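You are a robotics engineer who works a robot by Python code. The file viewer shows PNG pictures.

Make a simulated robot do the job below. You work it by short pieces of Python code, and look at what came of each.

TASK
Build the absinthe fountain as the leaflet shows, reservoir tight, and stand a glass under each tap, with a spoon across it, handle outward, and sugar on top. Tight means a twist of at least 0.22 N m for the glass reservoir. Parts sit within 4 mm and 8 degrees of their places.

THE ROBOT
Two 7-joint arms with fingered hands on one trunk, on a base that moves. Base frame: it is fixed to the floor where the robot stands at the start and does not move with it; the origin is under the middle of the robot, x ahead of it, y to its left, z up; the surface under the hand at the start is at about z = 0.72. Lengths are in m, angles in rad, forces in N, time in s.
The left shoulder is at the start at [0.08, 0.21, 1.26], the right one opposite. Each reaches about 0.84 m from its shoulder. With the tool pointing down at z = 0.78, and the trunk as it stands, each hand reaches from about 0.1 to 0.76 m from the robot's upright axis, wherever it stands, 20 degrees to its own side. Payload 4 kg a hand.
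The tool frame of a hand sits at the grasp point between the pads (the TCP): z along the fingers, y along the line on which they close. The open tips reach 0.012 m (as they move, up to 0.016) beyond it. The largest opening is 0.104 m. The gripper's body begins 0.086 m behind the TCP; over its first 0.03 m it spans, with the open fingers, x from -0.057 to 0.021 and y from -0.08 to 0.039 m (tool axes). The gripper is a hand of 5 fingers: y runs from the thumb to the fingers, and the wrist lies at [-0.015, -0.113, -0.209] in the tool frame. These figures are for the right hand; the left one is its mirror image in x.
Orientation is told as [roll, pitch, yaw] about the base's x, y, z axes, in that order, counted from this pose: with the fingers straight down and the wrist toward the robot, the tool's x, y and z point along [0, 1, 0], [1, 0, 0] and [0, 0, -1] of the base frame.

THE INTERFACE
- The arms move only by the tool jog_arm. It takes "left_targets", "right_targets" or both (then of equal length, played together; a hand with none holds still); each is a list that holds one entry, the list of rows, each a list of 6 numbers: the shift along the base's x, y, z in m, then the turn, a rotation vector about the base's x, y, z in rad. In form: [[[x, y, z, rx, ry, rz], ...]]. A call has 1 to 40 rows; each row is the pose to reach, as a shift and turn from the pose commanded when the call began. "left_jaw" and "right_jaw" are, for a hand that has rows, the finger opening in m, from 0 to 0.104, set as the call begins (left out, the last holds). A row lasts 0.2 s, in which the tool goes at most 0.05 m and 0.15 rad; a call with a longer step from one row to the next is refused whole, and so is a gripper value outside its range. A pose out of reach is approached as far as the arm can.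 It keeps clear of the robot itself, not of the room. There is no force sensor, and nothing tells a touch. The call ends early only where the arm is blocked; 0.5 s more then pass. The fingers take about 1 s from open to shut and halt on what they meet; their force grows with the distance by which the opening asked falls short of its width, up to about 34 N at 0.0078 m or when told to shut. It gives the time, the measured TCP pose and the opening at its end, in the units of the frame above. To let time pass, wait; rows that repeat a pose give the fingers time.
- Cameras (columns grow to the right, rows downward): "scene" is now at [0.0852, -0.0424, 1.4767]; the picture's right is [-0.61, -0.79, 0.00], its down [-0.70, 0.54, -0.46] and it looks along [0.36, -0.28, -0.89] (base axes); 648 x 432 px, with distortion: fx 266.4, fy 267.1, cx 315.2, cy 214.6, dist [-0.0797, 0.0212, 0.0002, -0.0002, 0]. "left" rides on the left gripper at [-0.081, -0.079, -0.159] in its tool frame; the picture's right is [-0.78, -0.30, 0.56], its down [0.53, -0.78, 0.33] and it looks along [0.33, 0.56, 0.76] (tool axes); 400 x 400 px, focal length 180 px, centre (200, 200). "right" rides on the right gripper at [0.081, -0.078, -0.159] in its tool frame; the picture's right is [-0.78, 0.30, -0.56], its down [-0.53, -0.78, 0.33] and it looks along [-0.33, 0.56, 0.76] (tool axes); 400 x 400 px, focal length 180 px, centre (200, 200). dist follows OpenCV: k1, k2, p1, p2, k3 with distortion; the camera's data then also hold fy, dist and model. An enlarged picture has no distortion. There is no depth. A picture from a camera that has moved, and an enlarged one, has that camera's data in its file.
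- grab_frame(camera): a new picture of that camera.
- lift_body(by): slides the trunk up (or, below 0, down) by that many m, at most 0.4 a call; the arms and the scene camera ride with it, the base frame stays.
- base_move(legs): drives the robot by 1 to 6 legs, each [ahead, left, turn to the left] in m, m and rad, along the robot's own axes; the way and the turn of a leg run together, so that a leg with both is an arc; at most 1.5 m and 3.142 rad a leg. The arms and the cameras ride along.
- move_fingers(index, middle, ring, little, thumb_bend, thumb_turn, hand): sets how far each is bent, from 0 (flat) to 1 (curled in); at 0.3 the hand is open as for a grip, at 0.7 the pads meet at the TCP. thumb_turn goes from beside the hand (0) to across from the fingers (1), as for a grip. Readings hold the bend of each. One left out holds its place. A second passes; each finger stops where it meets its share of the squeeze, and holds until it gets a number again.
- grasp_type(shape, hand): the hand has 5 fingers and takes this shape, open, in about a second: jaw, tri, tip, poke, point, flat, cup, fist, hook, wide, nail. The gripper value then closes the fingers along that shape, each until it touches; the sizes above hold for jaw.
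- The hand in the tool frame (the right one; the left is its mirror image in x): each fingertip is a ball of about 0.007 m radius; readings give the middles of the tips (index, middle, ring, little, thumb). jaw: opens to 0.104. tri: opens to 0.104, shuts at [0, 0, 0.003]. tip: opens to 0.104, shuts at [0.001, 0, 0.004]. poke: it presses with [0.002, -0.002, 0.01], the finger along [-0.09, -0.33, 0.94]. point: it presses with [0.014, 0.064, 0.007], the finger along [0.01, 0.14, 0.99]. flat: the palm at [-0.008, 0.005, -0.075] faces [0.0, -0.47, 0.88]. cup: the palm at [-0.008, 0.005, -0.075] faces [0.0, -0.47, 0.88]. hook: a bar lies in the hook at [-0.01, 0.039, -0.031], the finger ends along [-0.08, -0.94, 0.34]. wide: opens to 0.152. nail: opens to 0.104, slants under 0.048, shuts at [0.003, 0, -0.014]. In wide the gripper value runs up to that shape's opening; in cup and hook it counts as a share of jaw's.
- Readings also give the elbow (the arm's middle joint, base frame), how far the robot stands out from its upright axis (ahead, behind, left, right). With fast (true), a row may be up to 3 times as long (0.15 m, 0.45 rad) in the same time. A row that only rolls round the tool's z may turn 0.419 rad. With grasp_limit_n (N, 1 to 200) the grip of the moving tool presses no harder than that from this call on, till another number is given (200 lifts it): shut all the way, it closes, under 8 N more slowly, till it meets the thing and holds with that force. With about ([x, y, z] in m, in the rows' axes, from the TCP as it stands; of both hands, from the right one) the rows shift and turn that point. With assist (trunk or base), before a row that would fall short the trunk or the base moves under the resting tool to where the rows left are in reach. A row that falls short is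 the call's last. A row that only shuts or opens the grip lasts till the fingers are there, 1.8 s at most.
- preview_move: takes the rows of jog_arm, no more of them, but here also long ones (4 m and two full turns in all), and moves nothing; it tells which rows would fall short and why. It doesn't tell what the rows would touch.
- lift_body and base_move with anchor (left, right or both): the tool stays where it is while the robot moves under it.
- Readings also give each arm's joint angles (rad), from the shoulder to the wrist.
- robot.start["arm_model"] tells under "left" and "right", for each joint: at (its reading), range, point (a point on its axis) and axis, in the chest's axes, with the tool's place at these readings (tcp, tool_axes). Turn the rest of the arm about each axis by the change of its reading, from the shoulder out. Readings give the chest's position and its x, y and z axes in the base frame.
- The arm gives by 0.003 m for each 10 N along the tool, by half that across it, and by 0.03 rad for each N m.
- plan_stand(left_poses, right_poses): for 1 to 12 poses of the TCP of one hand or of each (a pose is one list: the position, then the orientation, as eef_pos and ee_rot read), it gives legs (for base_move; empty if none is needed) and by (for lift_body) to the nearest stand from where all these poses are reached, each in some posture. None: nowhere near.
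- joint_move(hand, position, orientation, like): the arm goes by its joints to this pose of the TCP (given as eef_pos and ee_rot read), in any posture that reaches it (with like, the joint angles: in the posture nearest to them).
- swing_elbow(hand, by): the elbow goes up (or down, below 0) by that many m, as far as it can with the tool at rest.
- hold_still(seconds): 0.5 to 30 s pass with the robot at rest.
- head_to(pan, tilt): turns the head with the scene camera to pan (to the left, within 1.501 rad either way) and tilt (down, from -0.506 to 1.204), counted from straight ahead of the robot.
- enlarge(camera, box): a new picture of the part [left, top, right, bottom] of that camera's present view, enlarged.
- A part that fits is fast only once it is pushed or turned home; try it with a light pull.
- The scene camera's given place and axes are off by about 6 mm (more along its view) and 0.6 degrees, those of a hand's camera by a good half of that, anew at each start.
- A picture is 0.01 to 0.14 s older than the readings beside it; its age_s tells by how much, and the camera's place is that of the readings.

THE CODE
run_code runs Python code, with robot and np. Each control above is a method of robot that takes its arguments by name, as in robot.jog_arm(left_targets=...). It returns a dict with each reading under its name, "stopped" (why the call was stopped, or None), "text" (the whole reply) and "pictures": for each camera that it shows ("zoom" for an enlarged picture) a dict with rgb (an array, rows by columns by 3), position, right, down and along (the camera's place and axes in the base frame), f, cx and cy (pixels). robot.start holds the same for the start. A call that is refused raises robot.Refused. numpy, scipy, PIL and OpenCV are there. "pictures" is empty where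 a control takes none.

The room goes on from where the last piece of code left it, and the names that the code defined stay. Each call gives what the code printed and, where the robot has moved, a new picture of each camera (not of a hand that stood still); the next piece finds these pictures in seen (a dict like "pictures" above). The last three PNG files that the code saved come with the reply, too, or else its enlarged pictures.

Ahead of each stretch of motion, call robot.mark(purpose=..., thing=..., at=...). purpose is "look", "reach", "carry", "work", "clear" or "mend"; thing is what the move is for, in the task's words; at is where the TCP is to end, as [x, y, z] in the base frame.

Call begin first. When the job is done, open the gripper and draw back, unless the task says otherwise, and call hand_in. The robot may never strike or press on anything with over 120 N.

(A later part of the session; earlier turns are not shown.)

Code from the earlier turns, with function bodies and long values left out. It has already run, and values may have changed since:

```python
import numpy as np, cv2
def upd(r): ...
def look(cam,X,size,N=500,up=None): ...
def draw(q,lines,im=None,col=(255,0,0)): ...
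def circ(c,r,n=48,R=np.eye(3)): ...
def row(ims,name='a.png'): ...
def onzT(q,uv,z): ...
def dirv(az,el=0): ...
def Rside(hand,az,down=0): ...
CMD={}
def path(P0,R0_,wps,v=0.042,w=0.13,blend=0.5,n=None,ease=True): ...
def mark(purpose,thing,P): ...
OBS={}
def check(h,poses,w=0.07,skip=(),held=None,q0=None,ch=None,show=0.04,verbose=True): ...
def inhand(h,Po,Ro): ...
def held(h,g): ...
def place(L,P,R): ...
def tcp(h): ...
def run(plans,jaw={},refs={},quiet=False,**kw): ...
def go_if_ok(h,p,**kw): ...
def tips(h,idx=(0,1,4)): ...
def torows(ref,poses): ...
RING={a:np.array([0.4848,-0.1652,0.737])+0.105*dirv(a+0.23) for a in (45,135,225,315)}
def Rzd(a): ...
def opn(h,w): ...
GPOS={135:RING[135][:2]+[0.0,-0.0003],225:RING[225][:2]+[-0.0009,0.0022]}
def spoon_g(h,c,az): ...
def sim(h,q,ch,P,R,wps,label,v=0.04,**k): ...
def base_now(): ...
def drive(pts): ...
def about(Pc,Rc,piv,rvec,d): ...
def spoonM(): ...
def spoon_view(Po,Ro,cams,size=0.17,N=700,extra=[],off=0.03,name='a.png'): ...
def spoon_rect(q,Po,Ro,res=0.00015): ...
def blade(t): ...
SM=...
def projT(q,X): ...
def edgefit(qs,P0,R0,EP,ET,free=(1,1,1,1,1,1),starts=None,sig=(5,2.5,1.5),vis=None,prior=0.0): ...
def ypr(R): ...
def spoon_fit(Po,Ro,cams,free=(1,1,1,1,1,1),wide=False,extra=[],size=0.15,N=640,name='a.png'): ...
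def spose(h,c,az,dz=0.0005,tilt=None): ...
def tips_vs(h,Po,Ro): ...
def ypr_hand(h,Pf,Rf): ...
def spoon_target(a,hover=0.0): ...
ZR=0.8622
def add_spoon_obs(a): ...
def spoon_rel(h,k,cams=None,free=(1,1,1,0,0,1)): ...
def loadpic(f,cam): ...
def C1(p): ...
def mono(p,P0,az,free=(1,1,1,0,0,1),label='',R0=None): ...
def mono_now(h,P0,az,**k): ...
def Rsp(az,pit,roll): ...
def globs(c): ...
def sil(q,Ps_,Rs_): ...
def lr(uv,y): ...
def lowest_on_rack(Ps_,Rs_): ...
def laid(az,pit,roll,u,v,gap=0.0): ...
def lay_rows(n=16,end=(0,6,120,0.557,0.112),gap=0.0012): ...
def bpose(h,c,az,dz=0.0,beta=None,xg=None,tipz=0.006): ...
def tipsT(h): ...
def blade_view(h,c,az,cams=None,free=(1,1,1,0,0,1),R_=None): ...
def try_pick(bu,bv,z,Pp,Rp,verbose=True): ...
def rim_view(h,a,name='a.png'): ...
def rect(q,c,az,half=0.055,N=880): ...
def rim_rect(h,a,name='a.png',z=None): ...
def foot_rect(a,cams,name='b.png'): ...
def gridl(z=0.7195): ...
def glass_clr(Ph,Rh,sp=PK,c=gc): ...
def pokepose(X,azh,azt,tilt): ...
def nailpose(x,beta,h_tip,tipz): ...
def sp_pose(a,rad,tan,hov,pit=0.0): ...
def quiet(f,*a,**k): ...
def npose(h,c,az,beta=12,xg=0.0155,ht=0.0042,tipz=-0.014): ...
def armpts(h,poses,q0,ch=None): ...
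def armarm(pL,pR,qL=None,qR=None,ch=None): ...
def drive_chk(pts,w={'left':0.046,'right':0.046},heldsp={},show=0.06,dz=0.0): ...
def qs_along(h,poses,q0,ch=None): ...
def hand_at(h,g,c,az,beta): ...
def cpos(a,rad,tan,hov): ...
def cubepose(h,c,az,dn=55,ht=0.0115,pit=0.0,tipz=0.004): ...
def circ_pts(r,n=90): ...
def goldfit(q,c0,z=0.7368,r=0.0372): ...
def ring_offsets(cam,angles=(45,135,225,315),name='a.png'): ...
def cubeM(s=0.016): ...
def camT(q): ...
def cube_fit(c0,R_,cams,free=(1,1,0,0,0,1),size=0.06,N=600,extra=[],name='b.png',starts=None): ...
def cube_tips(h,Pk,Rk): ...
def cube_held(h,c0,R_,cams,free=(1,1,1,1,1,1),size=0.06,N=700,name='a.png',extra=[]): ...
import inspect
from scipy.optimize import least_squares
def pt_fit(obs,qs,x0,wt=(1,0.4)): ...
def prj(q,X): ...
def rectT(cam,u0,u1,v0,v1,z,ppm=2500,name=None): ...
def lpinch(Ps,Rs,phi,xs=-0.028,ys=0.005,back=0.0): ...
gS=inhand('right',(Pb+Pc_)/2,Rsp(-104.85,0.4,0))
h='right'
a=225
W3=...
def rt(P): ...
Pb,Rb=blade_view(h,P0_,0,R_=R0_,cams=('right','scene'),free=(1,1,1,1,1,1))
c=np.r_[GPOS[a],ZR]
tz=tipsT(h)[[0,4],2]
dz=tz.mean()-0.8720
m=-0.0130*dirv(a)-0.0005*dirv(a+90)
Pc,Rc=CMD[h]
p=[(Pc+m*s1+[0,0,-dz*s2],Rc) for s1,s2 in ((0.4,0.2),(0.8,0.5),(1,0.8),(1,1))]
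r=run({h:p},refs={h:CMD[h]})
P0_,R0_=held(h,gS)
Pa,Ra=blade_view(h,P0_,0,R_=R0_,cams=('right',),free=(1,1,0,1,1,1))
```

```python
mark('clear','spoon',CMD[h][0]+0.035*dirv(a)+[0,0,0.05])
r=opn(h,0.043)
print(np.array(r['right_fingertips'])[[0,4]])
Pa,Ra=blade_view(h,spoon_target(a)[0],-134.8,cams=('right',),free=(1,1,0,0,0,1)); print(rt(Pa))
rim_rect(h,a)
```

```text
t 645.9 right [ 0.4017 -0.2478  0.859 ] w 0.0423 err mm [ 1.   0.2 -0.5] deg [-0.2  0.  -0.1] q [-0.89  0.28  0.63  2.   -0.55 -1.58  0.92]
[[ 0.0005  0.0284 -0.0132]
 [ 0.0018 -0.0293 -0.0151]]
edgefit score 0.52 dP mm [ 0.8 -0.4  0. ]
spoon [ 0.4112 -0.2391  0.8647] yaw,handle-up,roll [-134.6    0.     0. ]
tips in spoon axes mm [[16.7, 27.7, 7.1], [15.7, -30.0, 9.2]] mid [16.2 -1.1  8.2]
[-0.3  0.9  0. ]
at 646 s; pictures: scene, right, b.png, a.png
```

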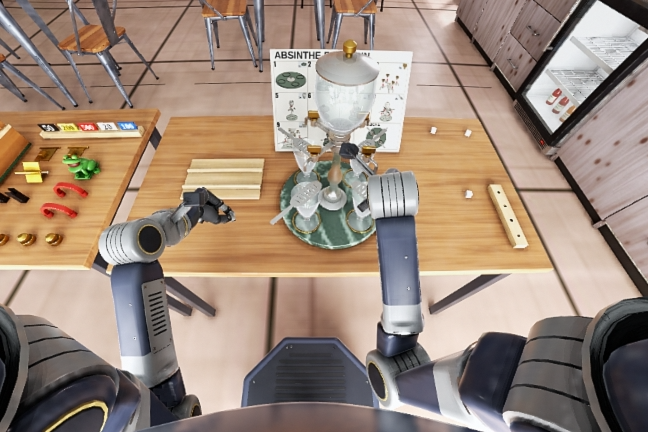

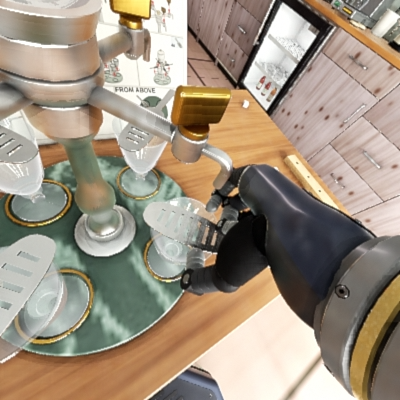

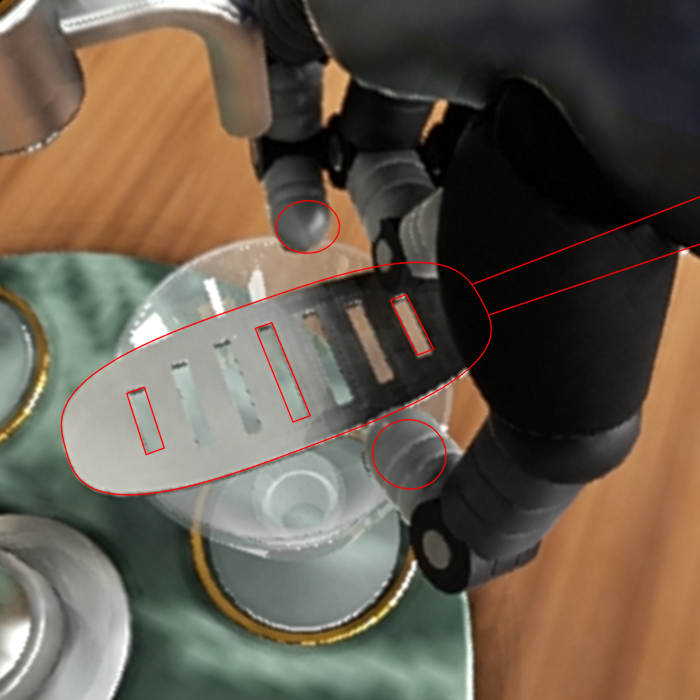

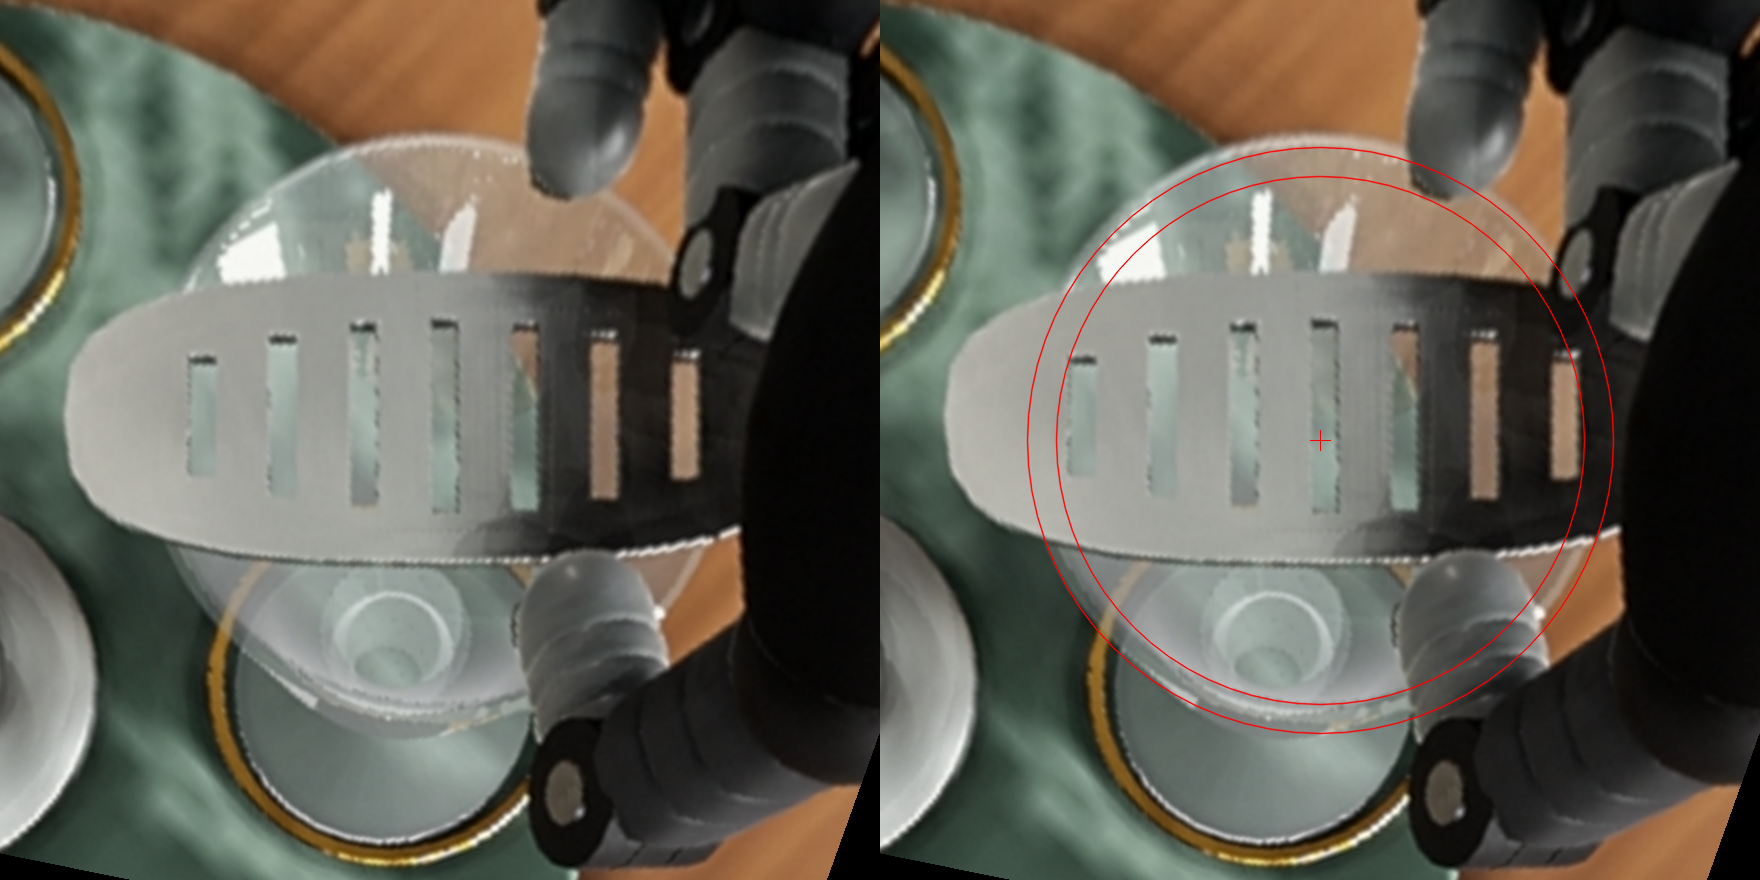

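```python
add_spoon_obs(225)
out=cube_fit(np.array([0.5112,-0.591,0.7275]),Rzd(-7),('scene',),size=0.08); c1=out[0]; print(ypr(out[1]))
Pc,Rc=CMD['right']; o=dirv(a)
Pg,Rg=cubepose('right',np.array([0.5112,-0.591,0.7275]),-7,55,0.010)
print(Pg,Rg)
pr=[(Pc+0.002*o+[0,0,0.003],Rc),(Pc+0.008*o+[0,0,0.011],Rc)]
pr+=path(pr[-1][0],Rc,[(Pc+0.05*o+[0,0,0.035],Rc),(Pc+0.08*o+[0,-0.07,0.045],Rc),(Pg+[-0.03,0.03,0.085],Rg)])
check('right',pr,0.043,show=0.035)
PL,RL=tcp('left')
pl=path(PL,RL,[(np.array([0.39,0.33,0.86]),RL)],n=len(pr)-4)
check('left',pl,0.03); print(len(pr),len(pl))
print(robot.preview_move(right_targets=[torows(CMD['right'],pr)])['text'].splitlines()[0])
print(robot.preview_move(left_targets=[torows(tcp('left'),pl)])['text'].splitlines()[0])
```

```text
edgefit score 1.09 dP mm [-1.  -0.2  0. ]
cube [ 0.5102 -0.5912  0.7275] [-10.5   0.    0. ]
[-10.5   0.    0. ]
[ 0.5089 -0.5907  0.7328] [[ 0.813  -0.1219  0.5693]
 [-0.0998 -0.9925 -0.0699]
 [ 0.5736  0.     -0.8192]]
right 15 rows; ik err 0.000 max dq 0.13 marg 0.29 | end q=[-0.35  0.57  0.98  1.5  -0.8  -1.01  1.28] ep=0.000 er=0.00 marg=1.00 elbow=[ 0.14 -0.24  0.89] wrist=[ 0.36 -0.43  0.98]
   near: ['G225/hand -13mm r0 s16', 'Sb225/hand 1mm r0 s0', 'Sh225/hand 13mm r0 s14', 'arm225/hand 15mm r0 s20', 'spout225/hand 16mm r0 s20']
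left 11 rows; ik err 0.000 max dq 0.13 marg 0.19 | end q=[ 0.33  0.63  0.87  1.55  0.38 -1.81 -0.45] ep=0.000 er=0.00 marg=0.19 elbow=[0.17 0.15 0.9 ] wrist=[0.24 0.41 1.03]
   near: []
15 11
every row is in reach
every row is in reach
at 646 s; pictures: scene, b.png
```

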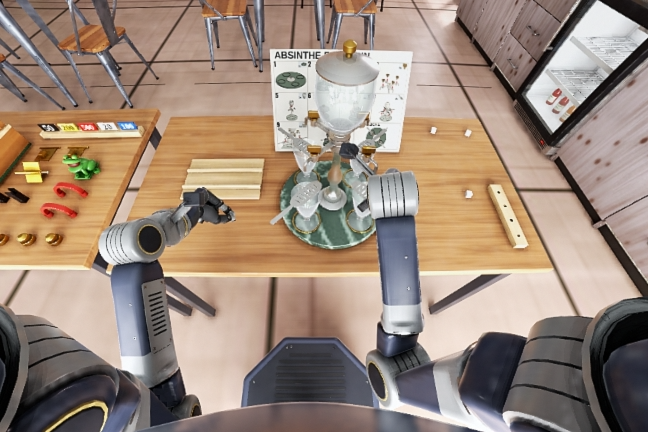

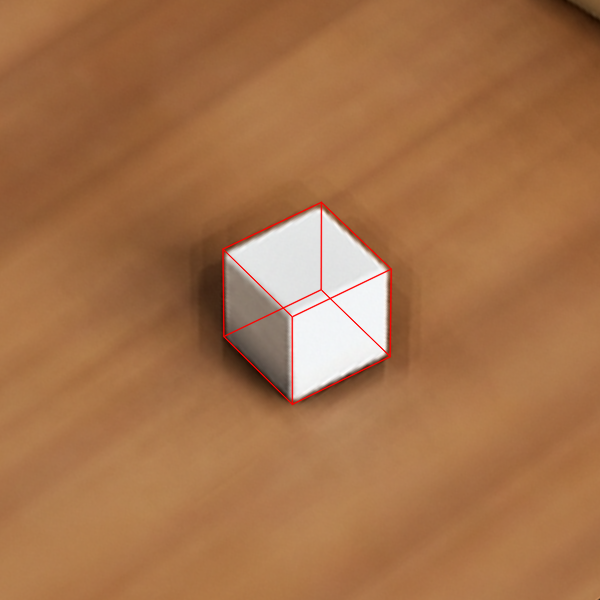

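```python
pl=path(PL,RL,[(np.array([0.385,0.33,0.85]),Rside('left',-55,56))],n=len(pr)-2)
pl=[(PL,RL)]*2+pl
check('left',pl,0.03)
mark('clear','spoon',pr[-1][0])
r=run({'left':pl,'right':pr},jaw={'left':0.036},refs={'right':CMD['right']})
q=look('scene',np.array([0.42,0.25,0.72]),0.6,1000); q2=look('scene',np.r_[0.4848,-0.1652,0.86],0.42,1000); row([draw(q,[]),draw(q2,[])],'b.png')
```

```text
left 15 rows; ik err 0.000 max dq 0.08 marg 0.38 | end q=[ 0.17  0.49  0.96  1.72  0.37 -1.63 -0.23] ep=0.000 er=0.00 marg=0.38 elbow=[0.14 0.11 0.88] wrist=[0.22 0.37 1.02]
   near: []
t 649.5 left [0.3855 0.3324 0.8498] w 0.0357 err mm [ 0.5  2.4 -0.2] deg [ 0.   0.3 -0. ] q [ 0.19  0.48  0.94  1.72  0.38 -1.64 -0.23]
t 649.5 right [ 0.4791 -0.5601  0.8178] w 0.0429 err mm [0.2 0.7 0. ] deg [-0.2  0.3  0. ] q [-0.36  0.57  1.    1.51 -0.81 -1.01  1.27]
at 649 s; pictures: scene, right, left, b.png
```

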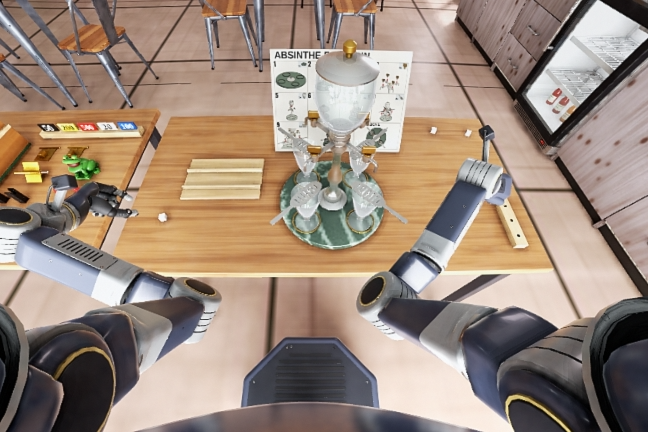

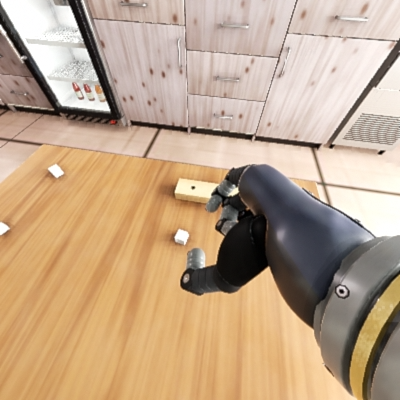

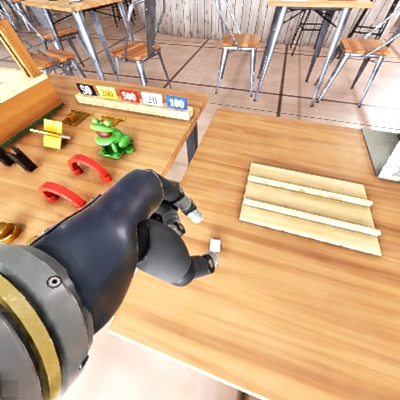

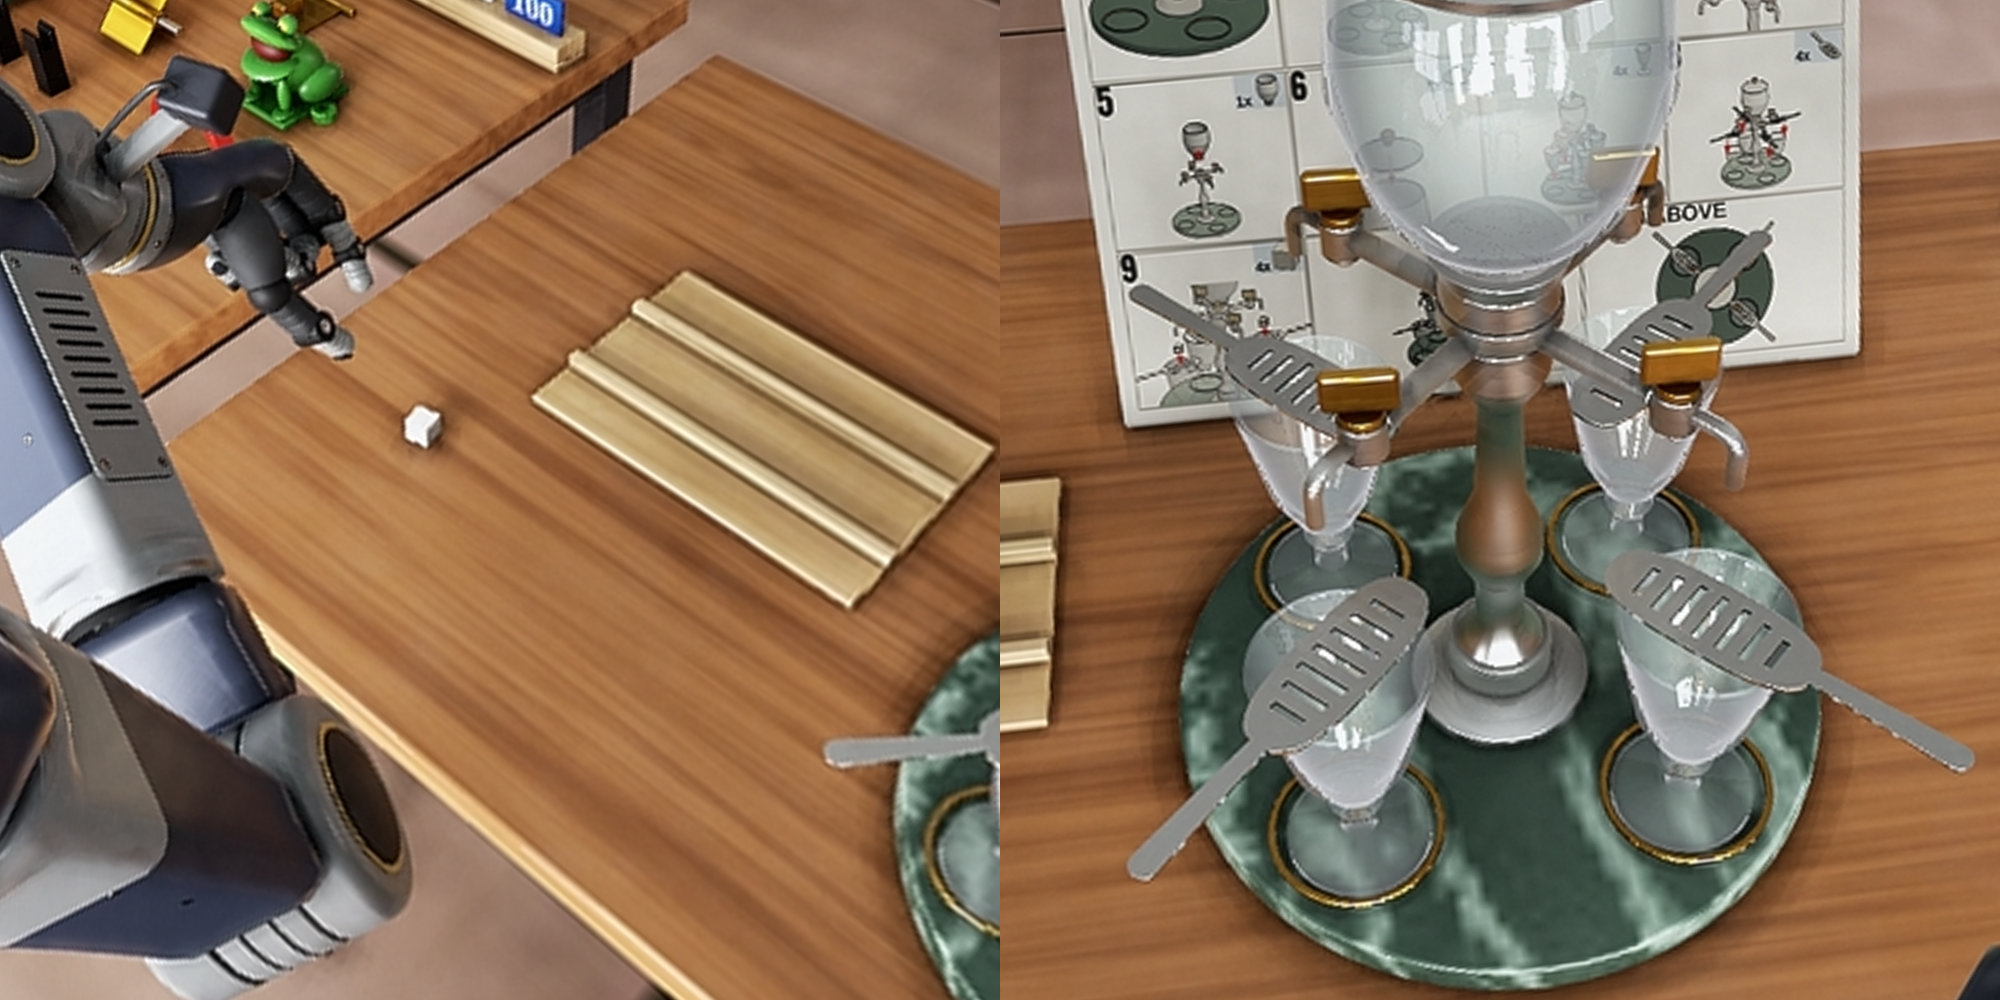

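```python
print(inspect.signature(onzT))
X0=None
q=look('scene',np.array([0.42,0.25,0.72]),0.6,1000)
f_=lambda x: prj(q,np.r_[x,0.7275])-np.array([422,427])
X0=np.r_[least_squares(f_,[0.42,0.3]).x,0.7275]; print(X0)
st=[np.r_[0,0,0,0,0,y] for y in (-30,-15,0,15,30,45)]
res4=[]
for y0 in (0,20,40,65):
    out=cube_fit(X0,Rzd(y0),('left','scene'),name='a.png'); res4.append(out)
out=cube_fit(np.array([0.5105,-0.591,0.7275]),Rzd(-8),('right','scene'),name='b.png'); K1=out[:2]
```

```text
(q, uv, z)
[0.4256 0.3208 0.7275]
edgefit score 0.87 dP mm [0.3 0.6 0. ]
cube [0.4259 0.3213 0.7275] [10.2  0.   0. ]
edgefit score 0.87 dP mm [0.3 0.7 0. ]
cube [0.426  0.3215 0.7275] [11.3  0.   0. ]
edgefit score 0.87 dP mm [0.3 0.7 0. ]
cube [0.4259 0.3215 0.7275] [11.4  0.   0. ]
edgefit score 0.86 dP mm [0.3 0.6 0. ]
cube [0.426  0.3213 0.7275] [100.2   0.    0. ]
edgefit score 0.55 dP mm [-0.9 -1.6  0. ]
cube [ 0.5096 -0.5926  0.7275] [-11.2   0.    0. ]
at 649 s; pictures: a.png, b.png
```

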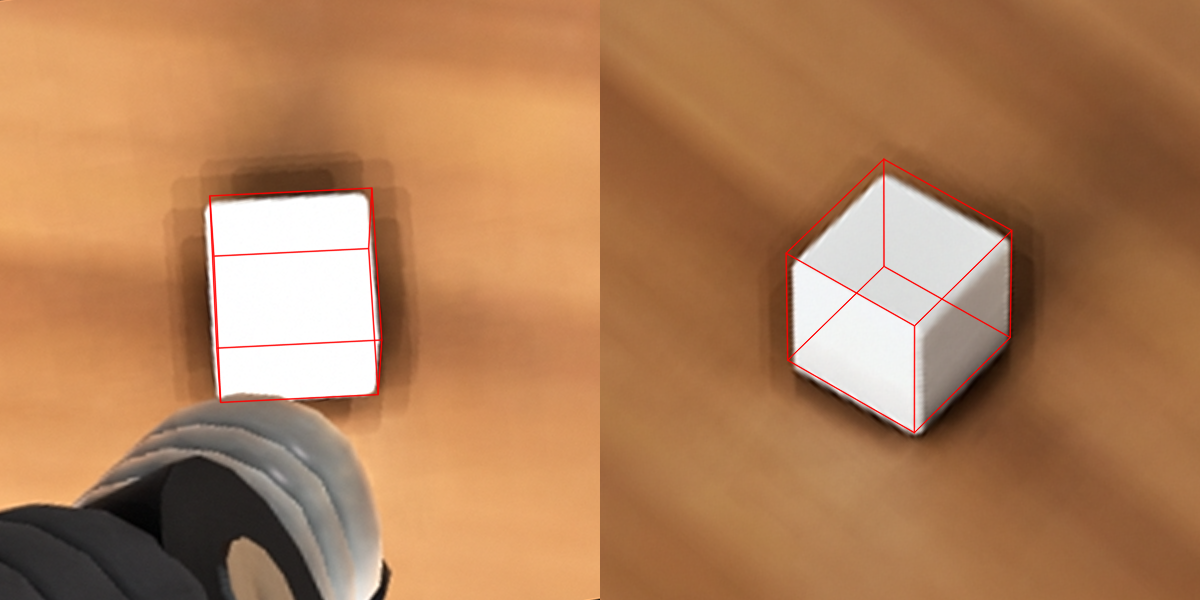

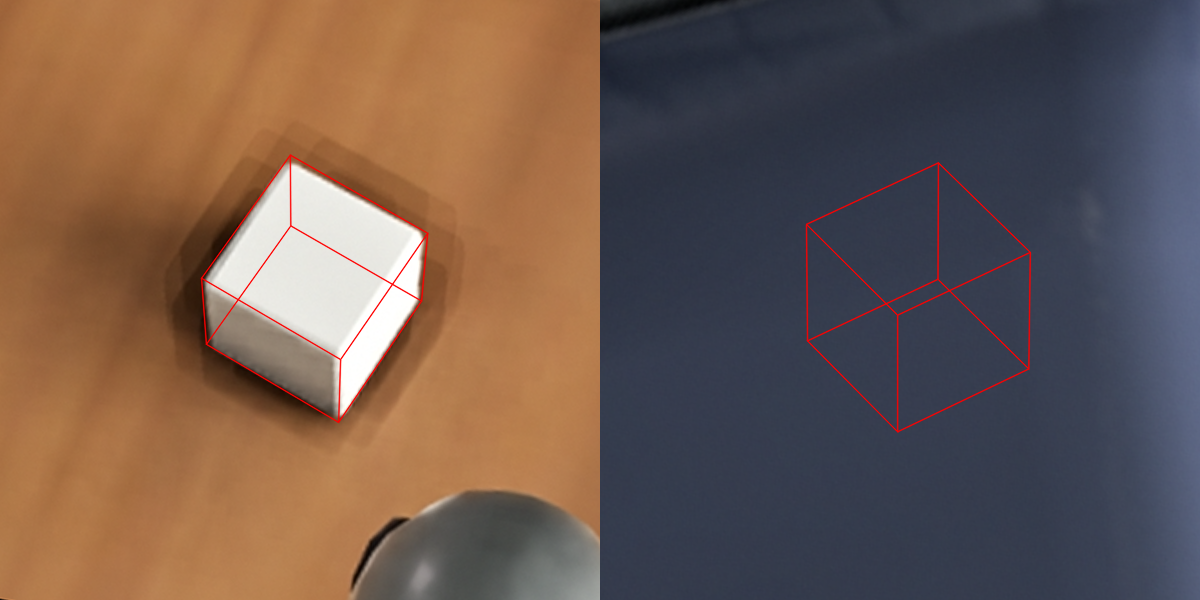

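```python
K4=(np.array([0.4259,0.3214,0.7275]),Rzd(11))
def ktarget(a): return np.r_[RING[a][:2],0.8647+0.008]
for dn in (50,55):
    print('=== dn',dn)
    Pg,Rg=cubepose('left',K4[0],-79,dn,0.010)
    p=path(*tcp('left'),[(Pg+[0,0,0.019],Rg),(Pg,Rg)]); q_=check('left',p,0.036,show=0.03)
    Pp,Rp=cubepose('left',ktarget(45),-90,dn,0.010)
    p2=path(Pg,Rg,[(Pg+[0,0,0.06],Rg),(Pp+[0,0.12,0.045],Rp),(Pp+[0,0.02,0.03],Rp),(Pp,Rp)]); check('left',p2,0.03,q0=q_,show=0.03)
    Pg,Rg=cubepose('right',K1[0],-11,dn,0.010)
    p=path(*tcp('right'),[(Pg+[0,0,0.019],Rg),(Pg,Rg)]); q_=check('right',p,0.036,show=0.03)
    Pp,Rp=cubepose('right',ktarget(135),0,dn,0.010)
    p2=path(Pg,Rg,[(Pg+[0,0,0.06],Rg),(np.array([0.33,-0.42,0.92]),Rp),(np.array([0.29,-0.25,0.92]),Rp),(Pp+[-0.1,-0.02,0.045],Rp),(Pp+[-0.02,0,0.03],Rp),(Pp,Rp)]); check('right',p2,0.03,q0=q_,show=0.03)
```

```text
=== dn 50
left 6 rows; ik err 0.000 max dq 0.20 marg 0.37 | end q=[ 0.46  0.64  0.85  0.98  0.44 -1.56 -0.76] ep=0.000 er=0.00 marg=0.45 elbow=[0.17 0.17 0.9 ] wrist=[0.29 0.45 0.88]
   near: ['table/hand 1mm r5 s16']
left 15 rows; ik err 0.000 max dq 0.10 marg 0.31 | end q=[-0.48  0.74  0.62  1.29  0.25 -1.27  0.1 ] ep=0.000 er=0.00 marg=0.74 elbow=[0.17 0.01 0.92] wrist=[0.45 0.06 1.03]
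   near: ['Sb45/hand 1mm r14 s16', 'G45/hand 2mm r14 s16', 'table/hand 12mm r0 s16', 'Sh45/hand 16mm r14 s14']
right 4 rows; ik err 0.000 max dq 0.14 marg 1.05 | end q=[-0.22  0.58  1.01  1.13 -0.99 -0.67  1.61] ep=0.000 er=0.00 marg=1.10 elbow=[ 0.15 -0.26  0.89] wrist=[ 0.39 -0.45  0.88]
   near: ['table/hand 1mm r3 s16', 'c1/hand 3mm r3 s16', 'Sh225/arm 20mm r3 s4']
right 21 rows; ik err 0.000 max dq 0.44 marg 0.04 | end q=[-1.42  0.73  0.81  1.38 -1.44 -1.66  2.18] ep=0.000 er=0.00 marg=0.35 elbow=[ 0.02 -0.12  0.92] wrist=[0.26 0.02 1.03]
   near: ['c1/hand 1mm r0 s16', 'Sb135/hand 1mm r20 s16', 'G135/hand 2mm r20 s16', 'table/hand 11mm r0 s16', 'Sh135/hand 19mm r20 s17', 'Sh225/arm 21mm r0 s4']
=== dn 55
left 6 rows; ik err 0.000 max dq 0.17 marg 0.38 | end q=[ 0.41  0.61  0.84  1.07  0.42 -1.53 -0.76] ep=0.000 er=0.00 marg=0.48 elbow=[0.16 0.16 0.9 ] wrist=[0.29 0.43 0.9 ]
   near: ['table/hand 1mm r5 s16']
left 15 rows; ik err 0.000 max dq 0.09 marg 0.34 | end q=[-0.48  0.75  0.57  1.3   0.16 -1.28  0.13] ep=0.000 er=0.00 marg=0.73 elbow=[0.17 0.01 0.92] wrist=[0.45 0.04 1.04]
   near: ['Sb45/hand 2mm r14 s16', 'G45/hand 3mm r14 s16', 'table/hand 12mm r0 s16', 'res/hand 16mm r14 s28', 'Sh45/hand 19mm r14 s14', 'arm45/hand 25mm r14 s20', 'spout45/hand 28mm r14 s20']
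right 4 rows; ik err 0.000 max dq 0.15 marg 1.03 | end q=[-0.19  0.63  0.99  1.1  -1.01 -0.76  1.55] ep=0.000 er=0.00 marg=1.07 elbow=[ 0.17 -0.26  0.9 ] wrist=[ 0.4  -0.46  0.9 ]
   near: ['table/hand 1mm r3 s16', 'c1/hand 3mm r3 s16', 'Sh225/arm 15mm r3 s4']
right 21 rows; ik err 0.000 max dq 0.31 marg 0.03 | end q=[-1.37  0.77  0.78  1.36 -1.41 -1.71  2.11] ep=0.000 er=0.00 marg=0.29 elbow=[ 0.03 -0.11  0.92] wrist=[0.28 0.02 1.04]
   near: ['c1/hand 1mm r0 s16', 'Sb135/hand 2mm r20 s16', 'G135/hand 3mm r20 s16', 'table/hand 11mm r0 s16', 'Sh225/arm 17mm r0 s4', 'Sh135/hand 21mm r20 s17', 'arm135/hand 25mm r20 s20', 'spout135/hand 28mm r20 s20']
at 649 s; pictures: none, as the robot has not moved
```

```python
PgL,RgL=cubepose('left',K4[0],-79,53,0.010); PgR,RgR=cubepose('right',K1[0],-9,52,0.010)
mark('reach','sugar',PgR)
r=upd(robot.grasp_type(shape='tip',hand='right'))
pl=path(*tcp('left'),[(PgL+[-0.005,0.003,0.045],RgL),(PgL+[0,0,0.019],RgL)])
pr=path(*tcp('right'),[(PgR+[-0.004,0,0.04],RgR),(PgR+[0,0,0.019],RgR)],n=len(pl))
check('left',pl,0.036,show=0.035); check('right',pr,0.036,show=0.035)
r=run({'left':pl,'right':pr},jaw={'left':0.036,'right':0.036})
check('right',[tcp('right')],0.036,show=0.04); print(r['right_elbow'],r['left_elbow'])
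K4=cube_fit(K4[0],K4[1],('left',),extra=tips('left',(0,4)),name='a.png')[:2]; cube_tips('left',*K4)
K1=cube_fit(K1[0],K1[1],('right',),extra=tips('right',(0,4)),name='b.png')[:2]; cube_tips('right',*K1)
```

```text
left 6 rows; ik err 0.000 max dq 0.17 marg 0.35 | end q=[ 0.42  0.63  0.84  1.09  0.42 -1.59 -0.72] ep=0.000 er=0.00 marg=0.42 elbow=[0.17 0.16 0.9 ] wrist=[0.29 0.44 0.91]
   near: ['table/hand 20mm r5 s16']
right 6 rows; ik err 0.000 max dq 0.08 marg 1.01 | end q=[-0.22  0.6   1.    1.19 -0.91 -0.74  1.46] ep=0.000 er=0.00 marg=1.16 elbow=[ 0.16 -0.26  0.9 ] wrist=[ 0.39 -0.46  0.91]
   near: ['c1/hand 9mm r5 s16', 'table/hand 20mm r5 s16', 'Sh225/arm 25mm r5 s4']
t 655.1 left [0.424  0.3213 0.7514] w 0.0357 err mm [-1.5 -2.5 -0.3] deg [-0.3 -0.1  0.3] q [ 0.42  0.62  0.83  1.1   0.44 -1.59 -0.71]
t 655.1 right [ 0.5062 -0.5919  0.7517] w 0.0381 err mm [-1.   0.3  0. ] deg [ 0.2 -0.1 -0.1] q [-0.22  0.59  1.    1.2  -0.9  -0.74  1.46]
right 1 rows; ik err 0.000 max dq 0.00 marg 1.16 | end q=[-0.22  0.59  0.99  1.2  -0.9  -0.74  1.46] ep=0.000 er=0.00 marg=1.16 elbow=[ 0.16 -0.26  0.89] wrist=[ 0.38 -0.46  0.91]
   near: ['c1/hand 9mm r0 s16', 'table/hand 20mm r0 s16', 'Sh225/arm 25mm r0 s4']
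[0.0331, -0.3023, 0.8952] [0.2149, 0.0767, 0.8935]
edgefit score 1.14 dP mm [ 0.6 -1.3  0. ]
cube [0.4265 0.3201 0.7275] [10.  0.  0.]
tips rel cube (fwd,y,up) mm [[0.5, 22.1, 19.9], [0.5, -28.3, 21.8]] mid [ 0.5 -3.1 20.9]
edgefit score 1.11 dP mm [-1.1  0.1  0. ]
cube [ 0.5085 -0.5925  0.7275] [-11.5   0.    0. ]
tips rel cube (fwd,y,up) mm [[0.9, 24.0, 20.2], [-1.2, -27.0, 21.6]] mid [-0.2 -1.5 20.9]
at 655 s; pictures: scene, right, left, a.png, b.png
```

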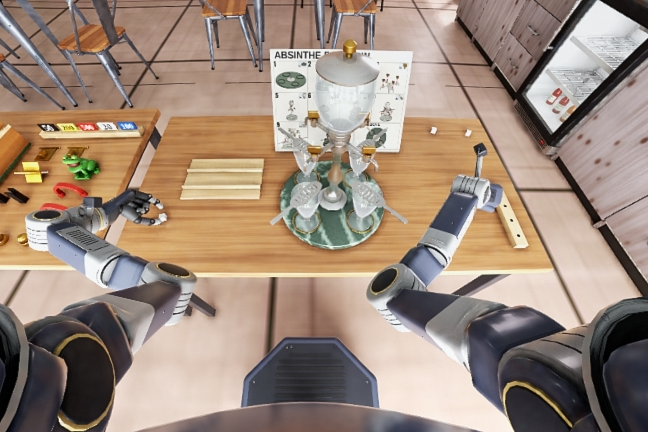

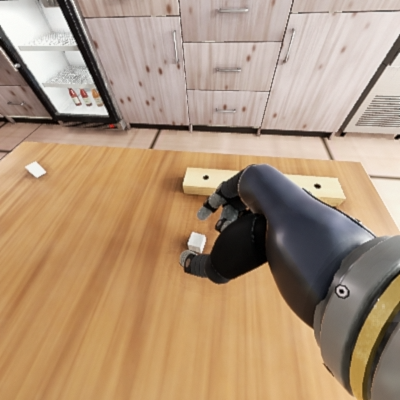

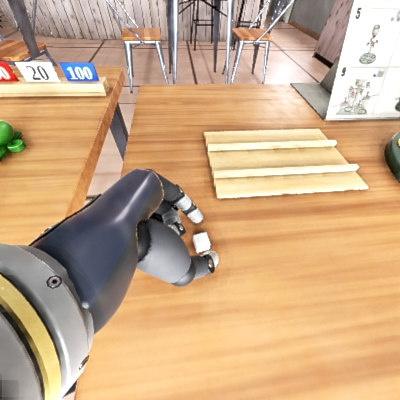

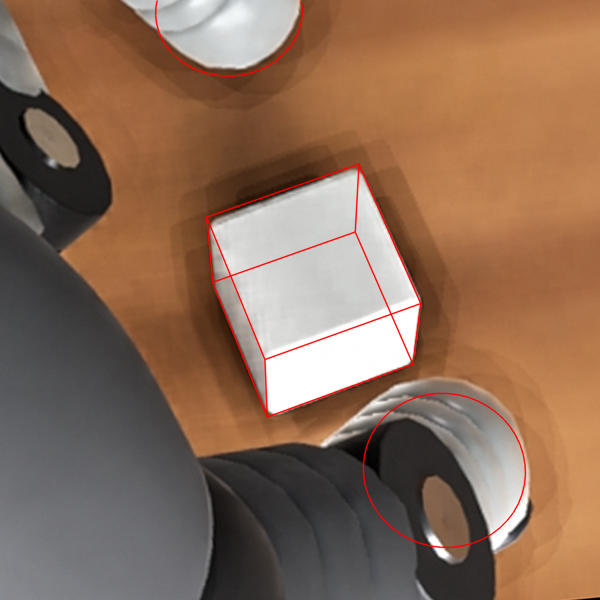

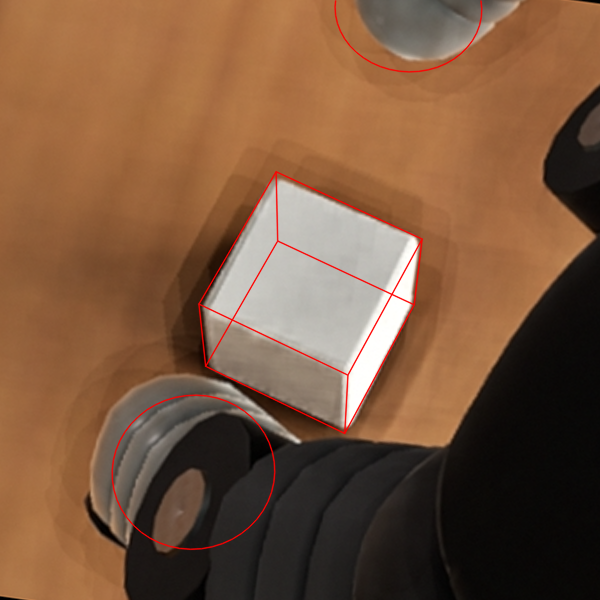

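```python
st=(0.45,0.8,1.0)
mL=0.0045*RgL[:,1]+0.0003*dirv(-79); mR=0.003*RgR[:,1]+0.0007*dirv(-9)
pl=[(CMD['left'][0]+mL+[0,0,-0.0186*s],CMD['left'][1]) for s in st]
pr=[(CMD['right'][0]+mR+[0,0,-0.0186*s],CMD['right'][1]) for s in st]
r=run({'left':pl,'right':pr},refs={'left':CMD['left'],'right':CMD['right']})
cube_tips('left',*K4); cube_tips('right',*K1)
r=run({'left':[CMD['left']],'right':[CMD['right']]},jaw={'left':0.0,'right':0.0},refs={'left':CMD['left'],'right':CMD['right']},grasp_limit_n=6)
print(np.array(r['left_fingertips'])[[0,4]],np.array(r['right_fingertips'])[[0,4]])
K4=cube_held('left',K4[0],K4[1],('left',),free=(1,1,0,0,0,1),name='a.png',extra=tips('left',(0,4)))[:2]; cube_tips('left',*K4)
K1=cube_held('right',K1[0],K1[1],('right',),free=(1,1,0,0,0,1),name='b.png',extra=tips('right',(0,4)))[:2]; cube_tips('right',*K1)
```

```text
t 656.9 left [0.43   0.3219 0.733 ] w 0.0357 err mm [ 0.  -2.4 -0.1] deg [-0.4 -0.1 -0.2] q [ 0.44  0.63  0.82  1.02  0.44 -1.54 -0.75]
t 656.9 right [ 0.5072 -0.596   0.7336] w 0.0379 err mm [-0.2 -0.8  0.5] deg [ 0.2 -0.1 -0.1] q [-0.2   0.58  0.99  1.14 -0.92 -0.69  1.5 ]
tips rel cube (fwd,y,up) mm [[1.0, 28.1, 1.5], [1.1, -22.3, 3.4]] mid [1.  2.9 2.5]
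tips rel cube (fwd,y,up) mm [[2.3, 29.8, 3.1], [0.8, -23.3, 3.8]] mid [1.6 3.3 3.5]
t 658.8 left [0.4298 0.3218 0.7329] w 0.0108 err mm [-0.1 -2.5 -0.2] deg [-0.4 -0.  -0.2] q [ 0.44  0.63  0.82  1.02  0.44 -1.54 -0.75]
t 658.8 right [ 0.5071 -0.5956  0.7337] w 0.0128 err mm [-0.3 -0.3  0.7] deg [ 0.2 -0.1 -0.1] q [-0.2   0.58  0.99  1.15 -0.92 -0.69  1.5 ]
[[-0.0013  0.011   0.0055]
 [-0.0007 -0.0156  0.0028]] [[ 0.0011  0.0126  0.0039]
 [-0.0002 -0.0138  0.0025]]
edgefit score 0.70 dP mm [ 2.1 -0.6  0. ]
cube [0.4286 0.3194 0.7275] [8.5 0.  0. ]
tips rel cube (fwd,y,up) mm [[2.2, 12.7, 1.8], [0.1, -13.9, 3.6]] mid [ 1.2 -0.6  2.7]
edgefit score 0.60 dP mm [ 0.6 -4.3  0. ]
cube [ 0.5091 -0.5968  0.7275] [-9.1  0.   0. ]
tips rel cube (fwd,y,up) mm [[1.1, 11.7, 3.8], [-0.8, -14.7, 4.2]] mid [ 0.2 -1.5  4. ]
at 659 s; pictures: scene, right, left, a.png, b.png
```

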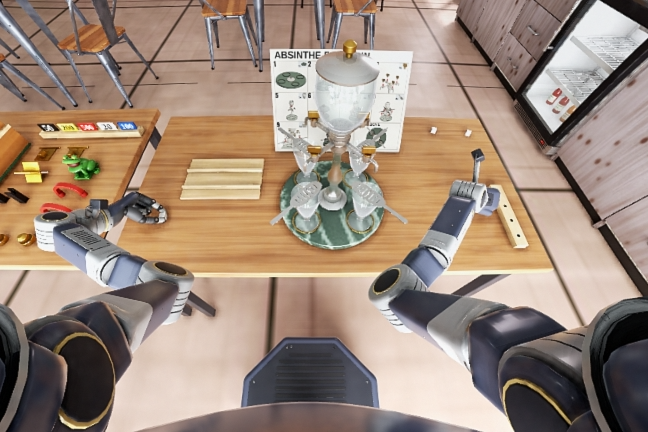

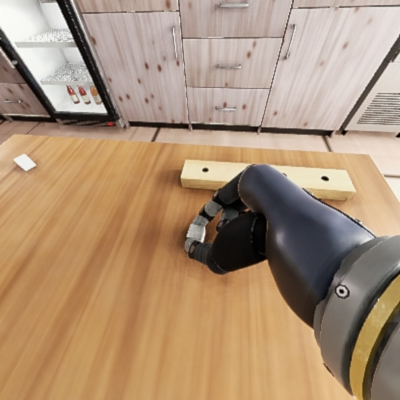

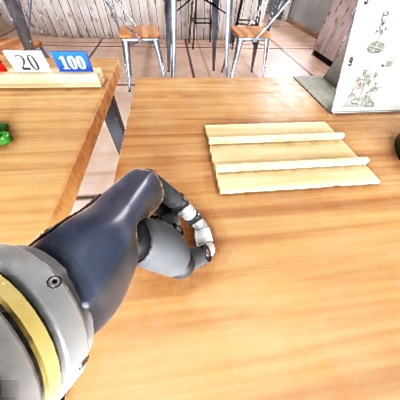

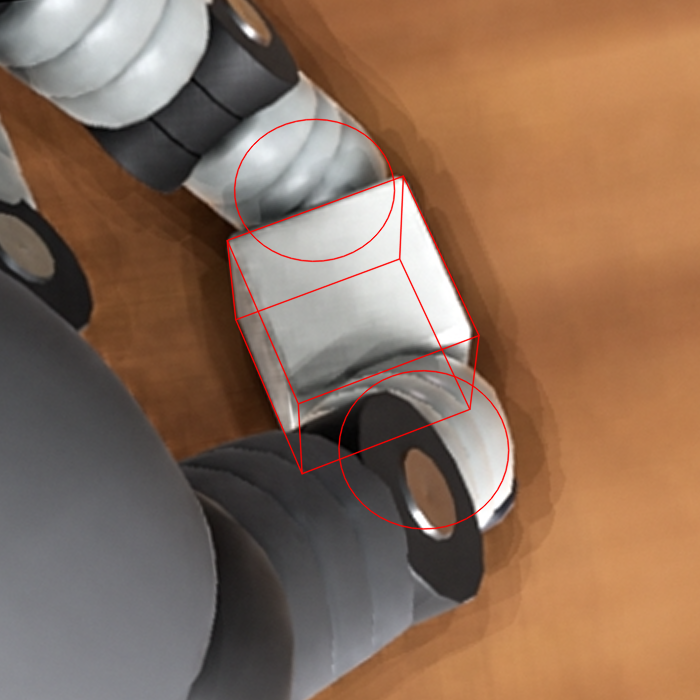

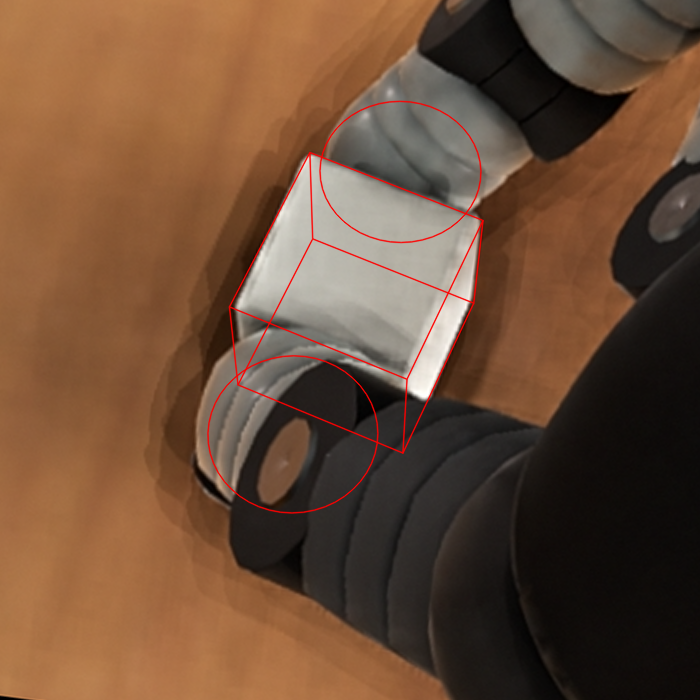

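```python
gKL=inhand('left',*K4); gKR=inhand('right',*K1)
def kplace(h,g,c,az,dn):
    R_=Rside(h,az,dn); ax=(R_@g[1])[:,0]; e=(0.23-np.degrees(np.arctan2(ax[1],ax[0]))+45)%90-45
    R_=Rzd(e)@R_; return np.array(c)-R_@g[0],R_
PpL,RpL=kplace('left',gKL,ktarget(45),-90,53)
PL,RL=tcp('left'); PR_,RR_=tcp('right')
pl=path(PL,RL,[(PL+[0,0,0.05],RL),(PpL+[-0.02,0.15,0.04],RpL),(PpL+[0,0.035,0.028],RpL),(PpL+[0,0.006,0.013],RpL)])
check('left',pl,0.02,show=0.035)
pr=path(PR_,RR_,[(PR_+[0,0,0.05],RR_),(np.array([0.42,-0.53,0.86]),Rside('right',-3,52))],n=8)
check('right',pr,0.02,show=0.035); print(len(pl),len(pr))
print(robot.preview_move(left_targets=[torows(tcp('left'),pl)])['text'].splitlines()[0])
print(robot.preview_move(right_targets=[torows(tcp('right'),pr)])['text'].splitlines()[0])
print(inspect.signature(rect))
```

```text
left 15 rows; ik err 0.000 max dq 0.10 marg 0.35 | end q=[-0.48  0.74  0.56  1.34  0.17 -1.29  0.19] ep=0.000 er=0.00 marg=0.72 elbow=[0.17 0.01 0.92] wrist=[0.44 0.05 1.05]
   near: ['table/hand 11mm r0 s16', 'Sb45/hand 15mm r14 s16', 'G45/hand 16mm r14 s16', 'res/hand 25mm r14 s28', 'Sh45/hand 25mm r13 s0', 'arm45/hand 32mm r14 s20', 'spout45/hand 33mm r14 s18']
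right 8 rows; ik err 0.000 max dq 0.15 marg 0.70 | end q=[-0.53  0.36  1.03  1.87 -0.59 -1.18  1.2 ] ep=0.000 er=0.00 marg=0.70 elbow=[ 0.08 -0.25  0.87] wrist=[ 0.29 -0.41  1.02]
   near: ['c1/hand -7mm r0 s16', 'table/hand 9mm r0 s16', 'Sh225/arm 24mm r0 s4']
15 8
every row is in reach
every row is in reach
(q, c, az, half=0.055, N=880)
at 659 s; pictures: scene
```

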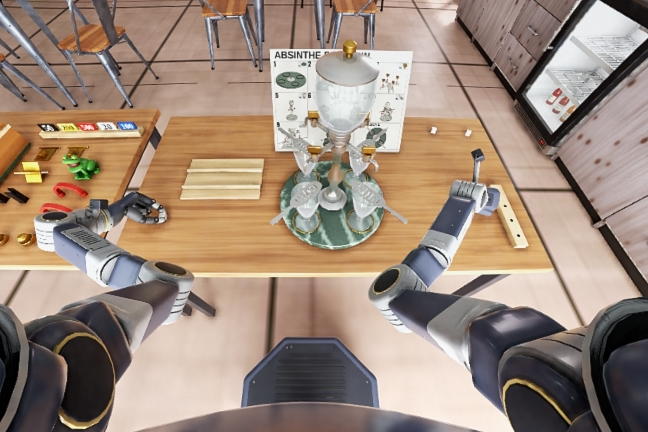

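```python
OBS.pop('c1',None)
mark('carry','sugar',PpL)
r=run({'left':pl,'right':pr})
print(np.array(r['left_fingertips'])[[0,4]],np.array(r['right_fingertips'])[[0,4]])
def sugar_view(h,g,a,cams2=('scene',)):
    Pk,Rk=held(h,g)
    Ps,Rs,_=spoon_fit(spoon_target(a)[0],Rzd(a+0.23),(h,),free=(1,1,0,0,0,1),size=0.14,N=700,name='b.png')
    Pk2,Rk2=cube_held(h,Pk,Rk,(h,),free=(1,1,0,0,0,1),name='a.png',extra=place(SM,Ps,Rs))[:2]
    print('spoon-ring mm',np.round((Ps-RING[a])[:2]*1e3,1),'cube(FK)-spoon',np.round((Pk-Ps-[0,0,0.008])*1e3,1),'cube(fit)-spoon',np.round((Pk2-Ps-[0,0,0.008])*1e3,1),'cube yaw',ypr(Rk2))
    return Ps,Rs,Pk2,Rk2
Ps,Rs,Pk,Rk=sugar_view('left',gKL,45)
```

```text
t 662.8 left [ 0.5609 -0.0824  0.8906] w 0.0106 err mm [ 0.6  0.  -0.5] deg [ 0.1 -0.   0.3] q [-0.48  0.74  0.56  1.35  0.17 -1.29  0.19]
t 662.8 right [ 0.4195 -0.5303  0.8597] w 0.0114 err mm [-0.5 -0.3 -0.3] deg [ 0.2  0.1 -0.1] q [-0.54  0.36  1.04  1.88 -0.59 -1.18  1.2 ]
[[-0.0012  0.0105  0.0042]
 [-0.0015 -0.0165  0.0027]] [[ 0.0011  0.0126  0.0039]
 [-0.0002 -0.0157  0.0027]]
edgefit score 0.53 dP mm [0.9 0.4 0. ]
spoon [ 0.5598 -0.0904  0.8647] yaw,handle-up,roll [44.8  0.   0. ]
edgefit score 0.65 dP mm [-0.1 -0.1  0. ]
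cube [ 0.5593 -0.0848  0.8852] [1.9 0.  0.5]
spoon-ring mm [1.1 0.3] cube(FK)-spoon [-0.4  5.7 12.5] cube(fit)-spoon [-0.5  5.6 12.5] cube yaw [1.9 0.  0.5]
at 663 s; pictures: scene, right, left, b.png, a.png
```

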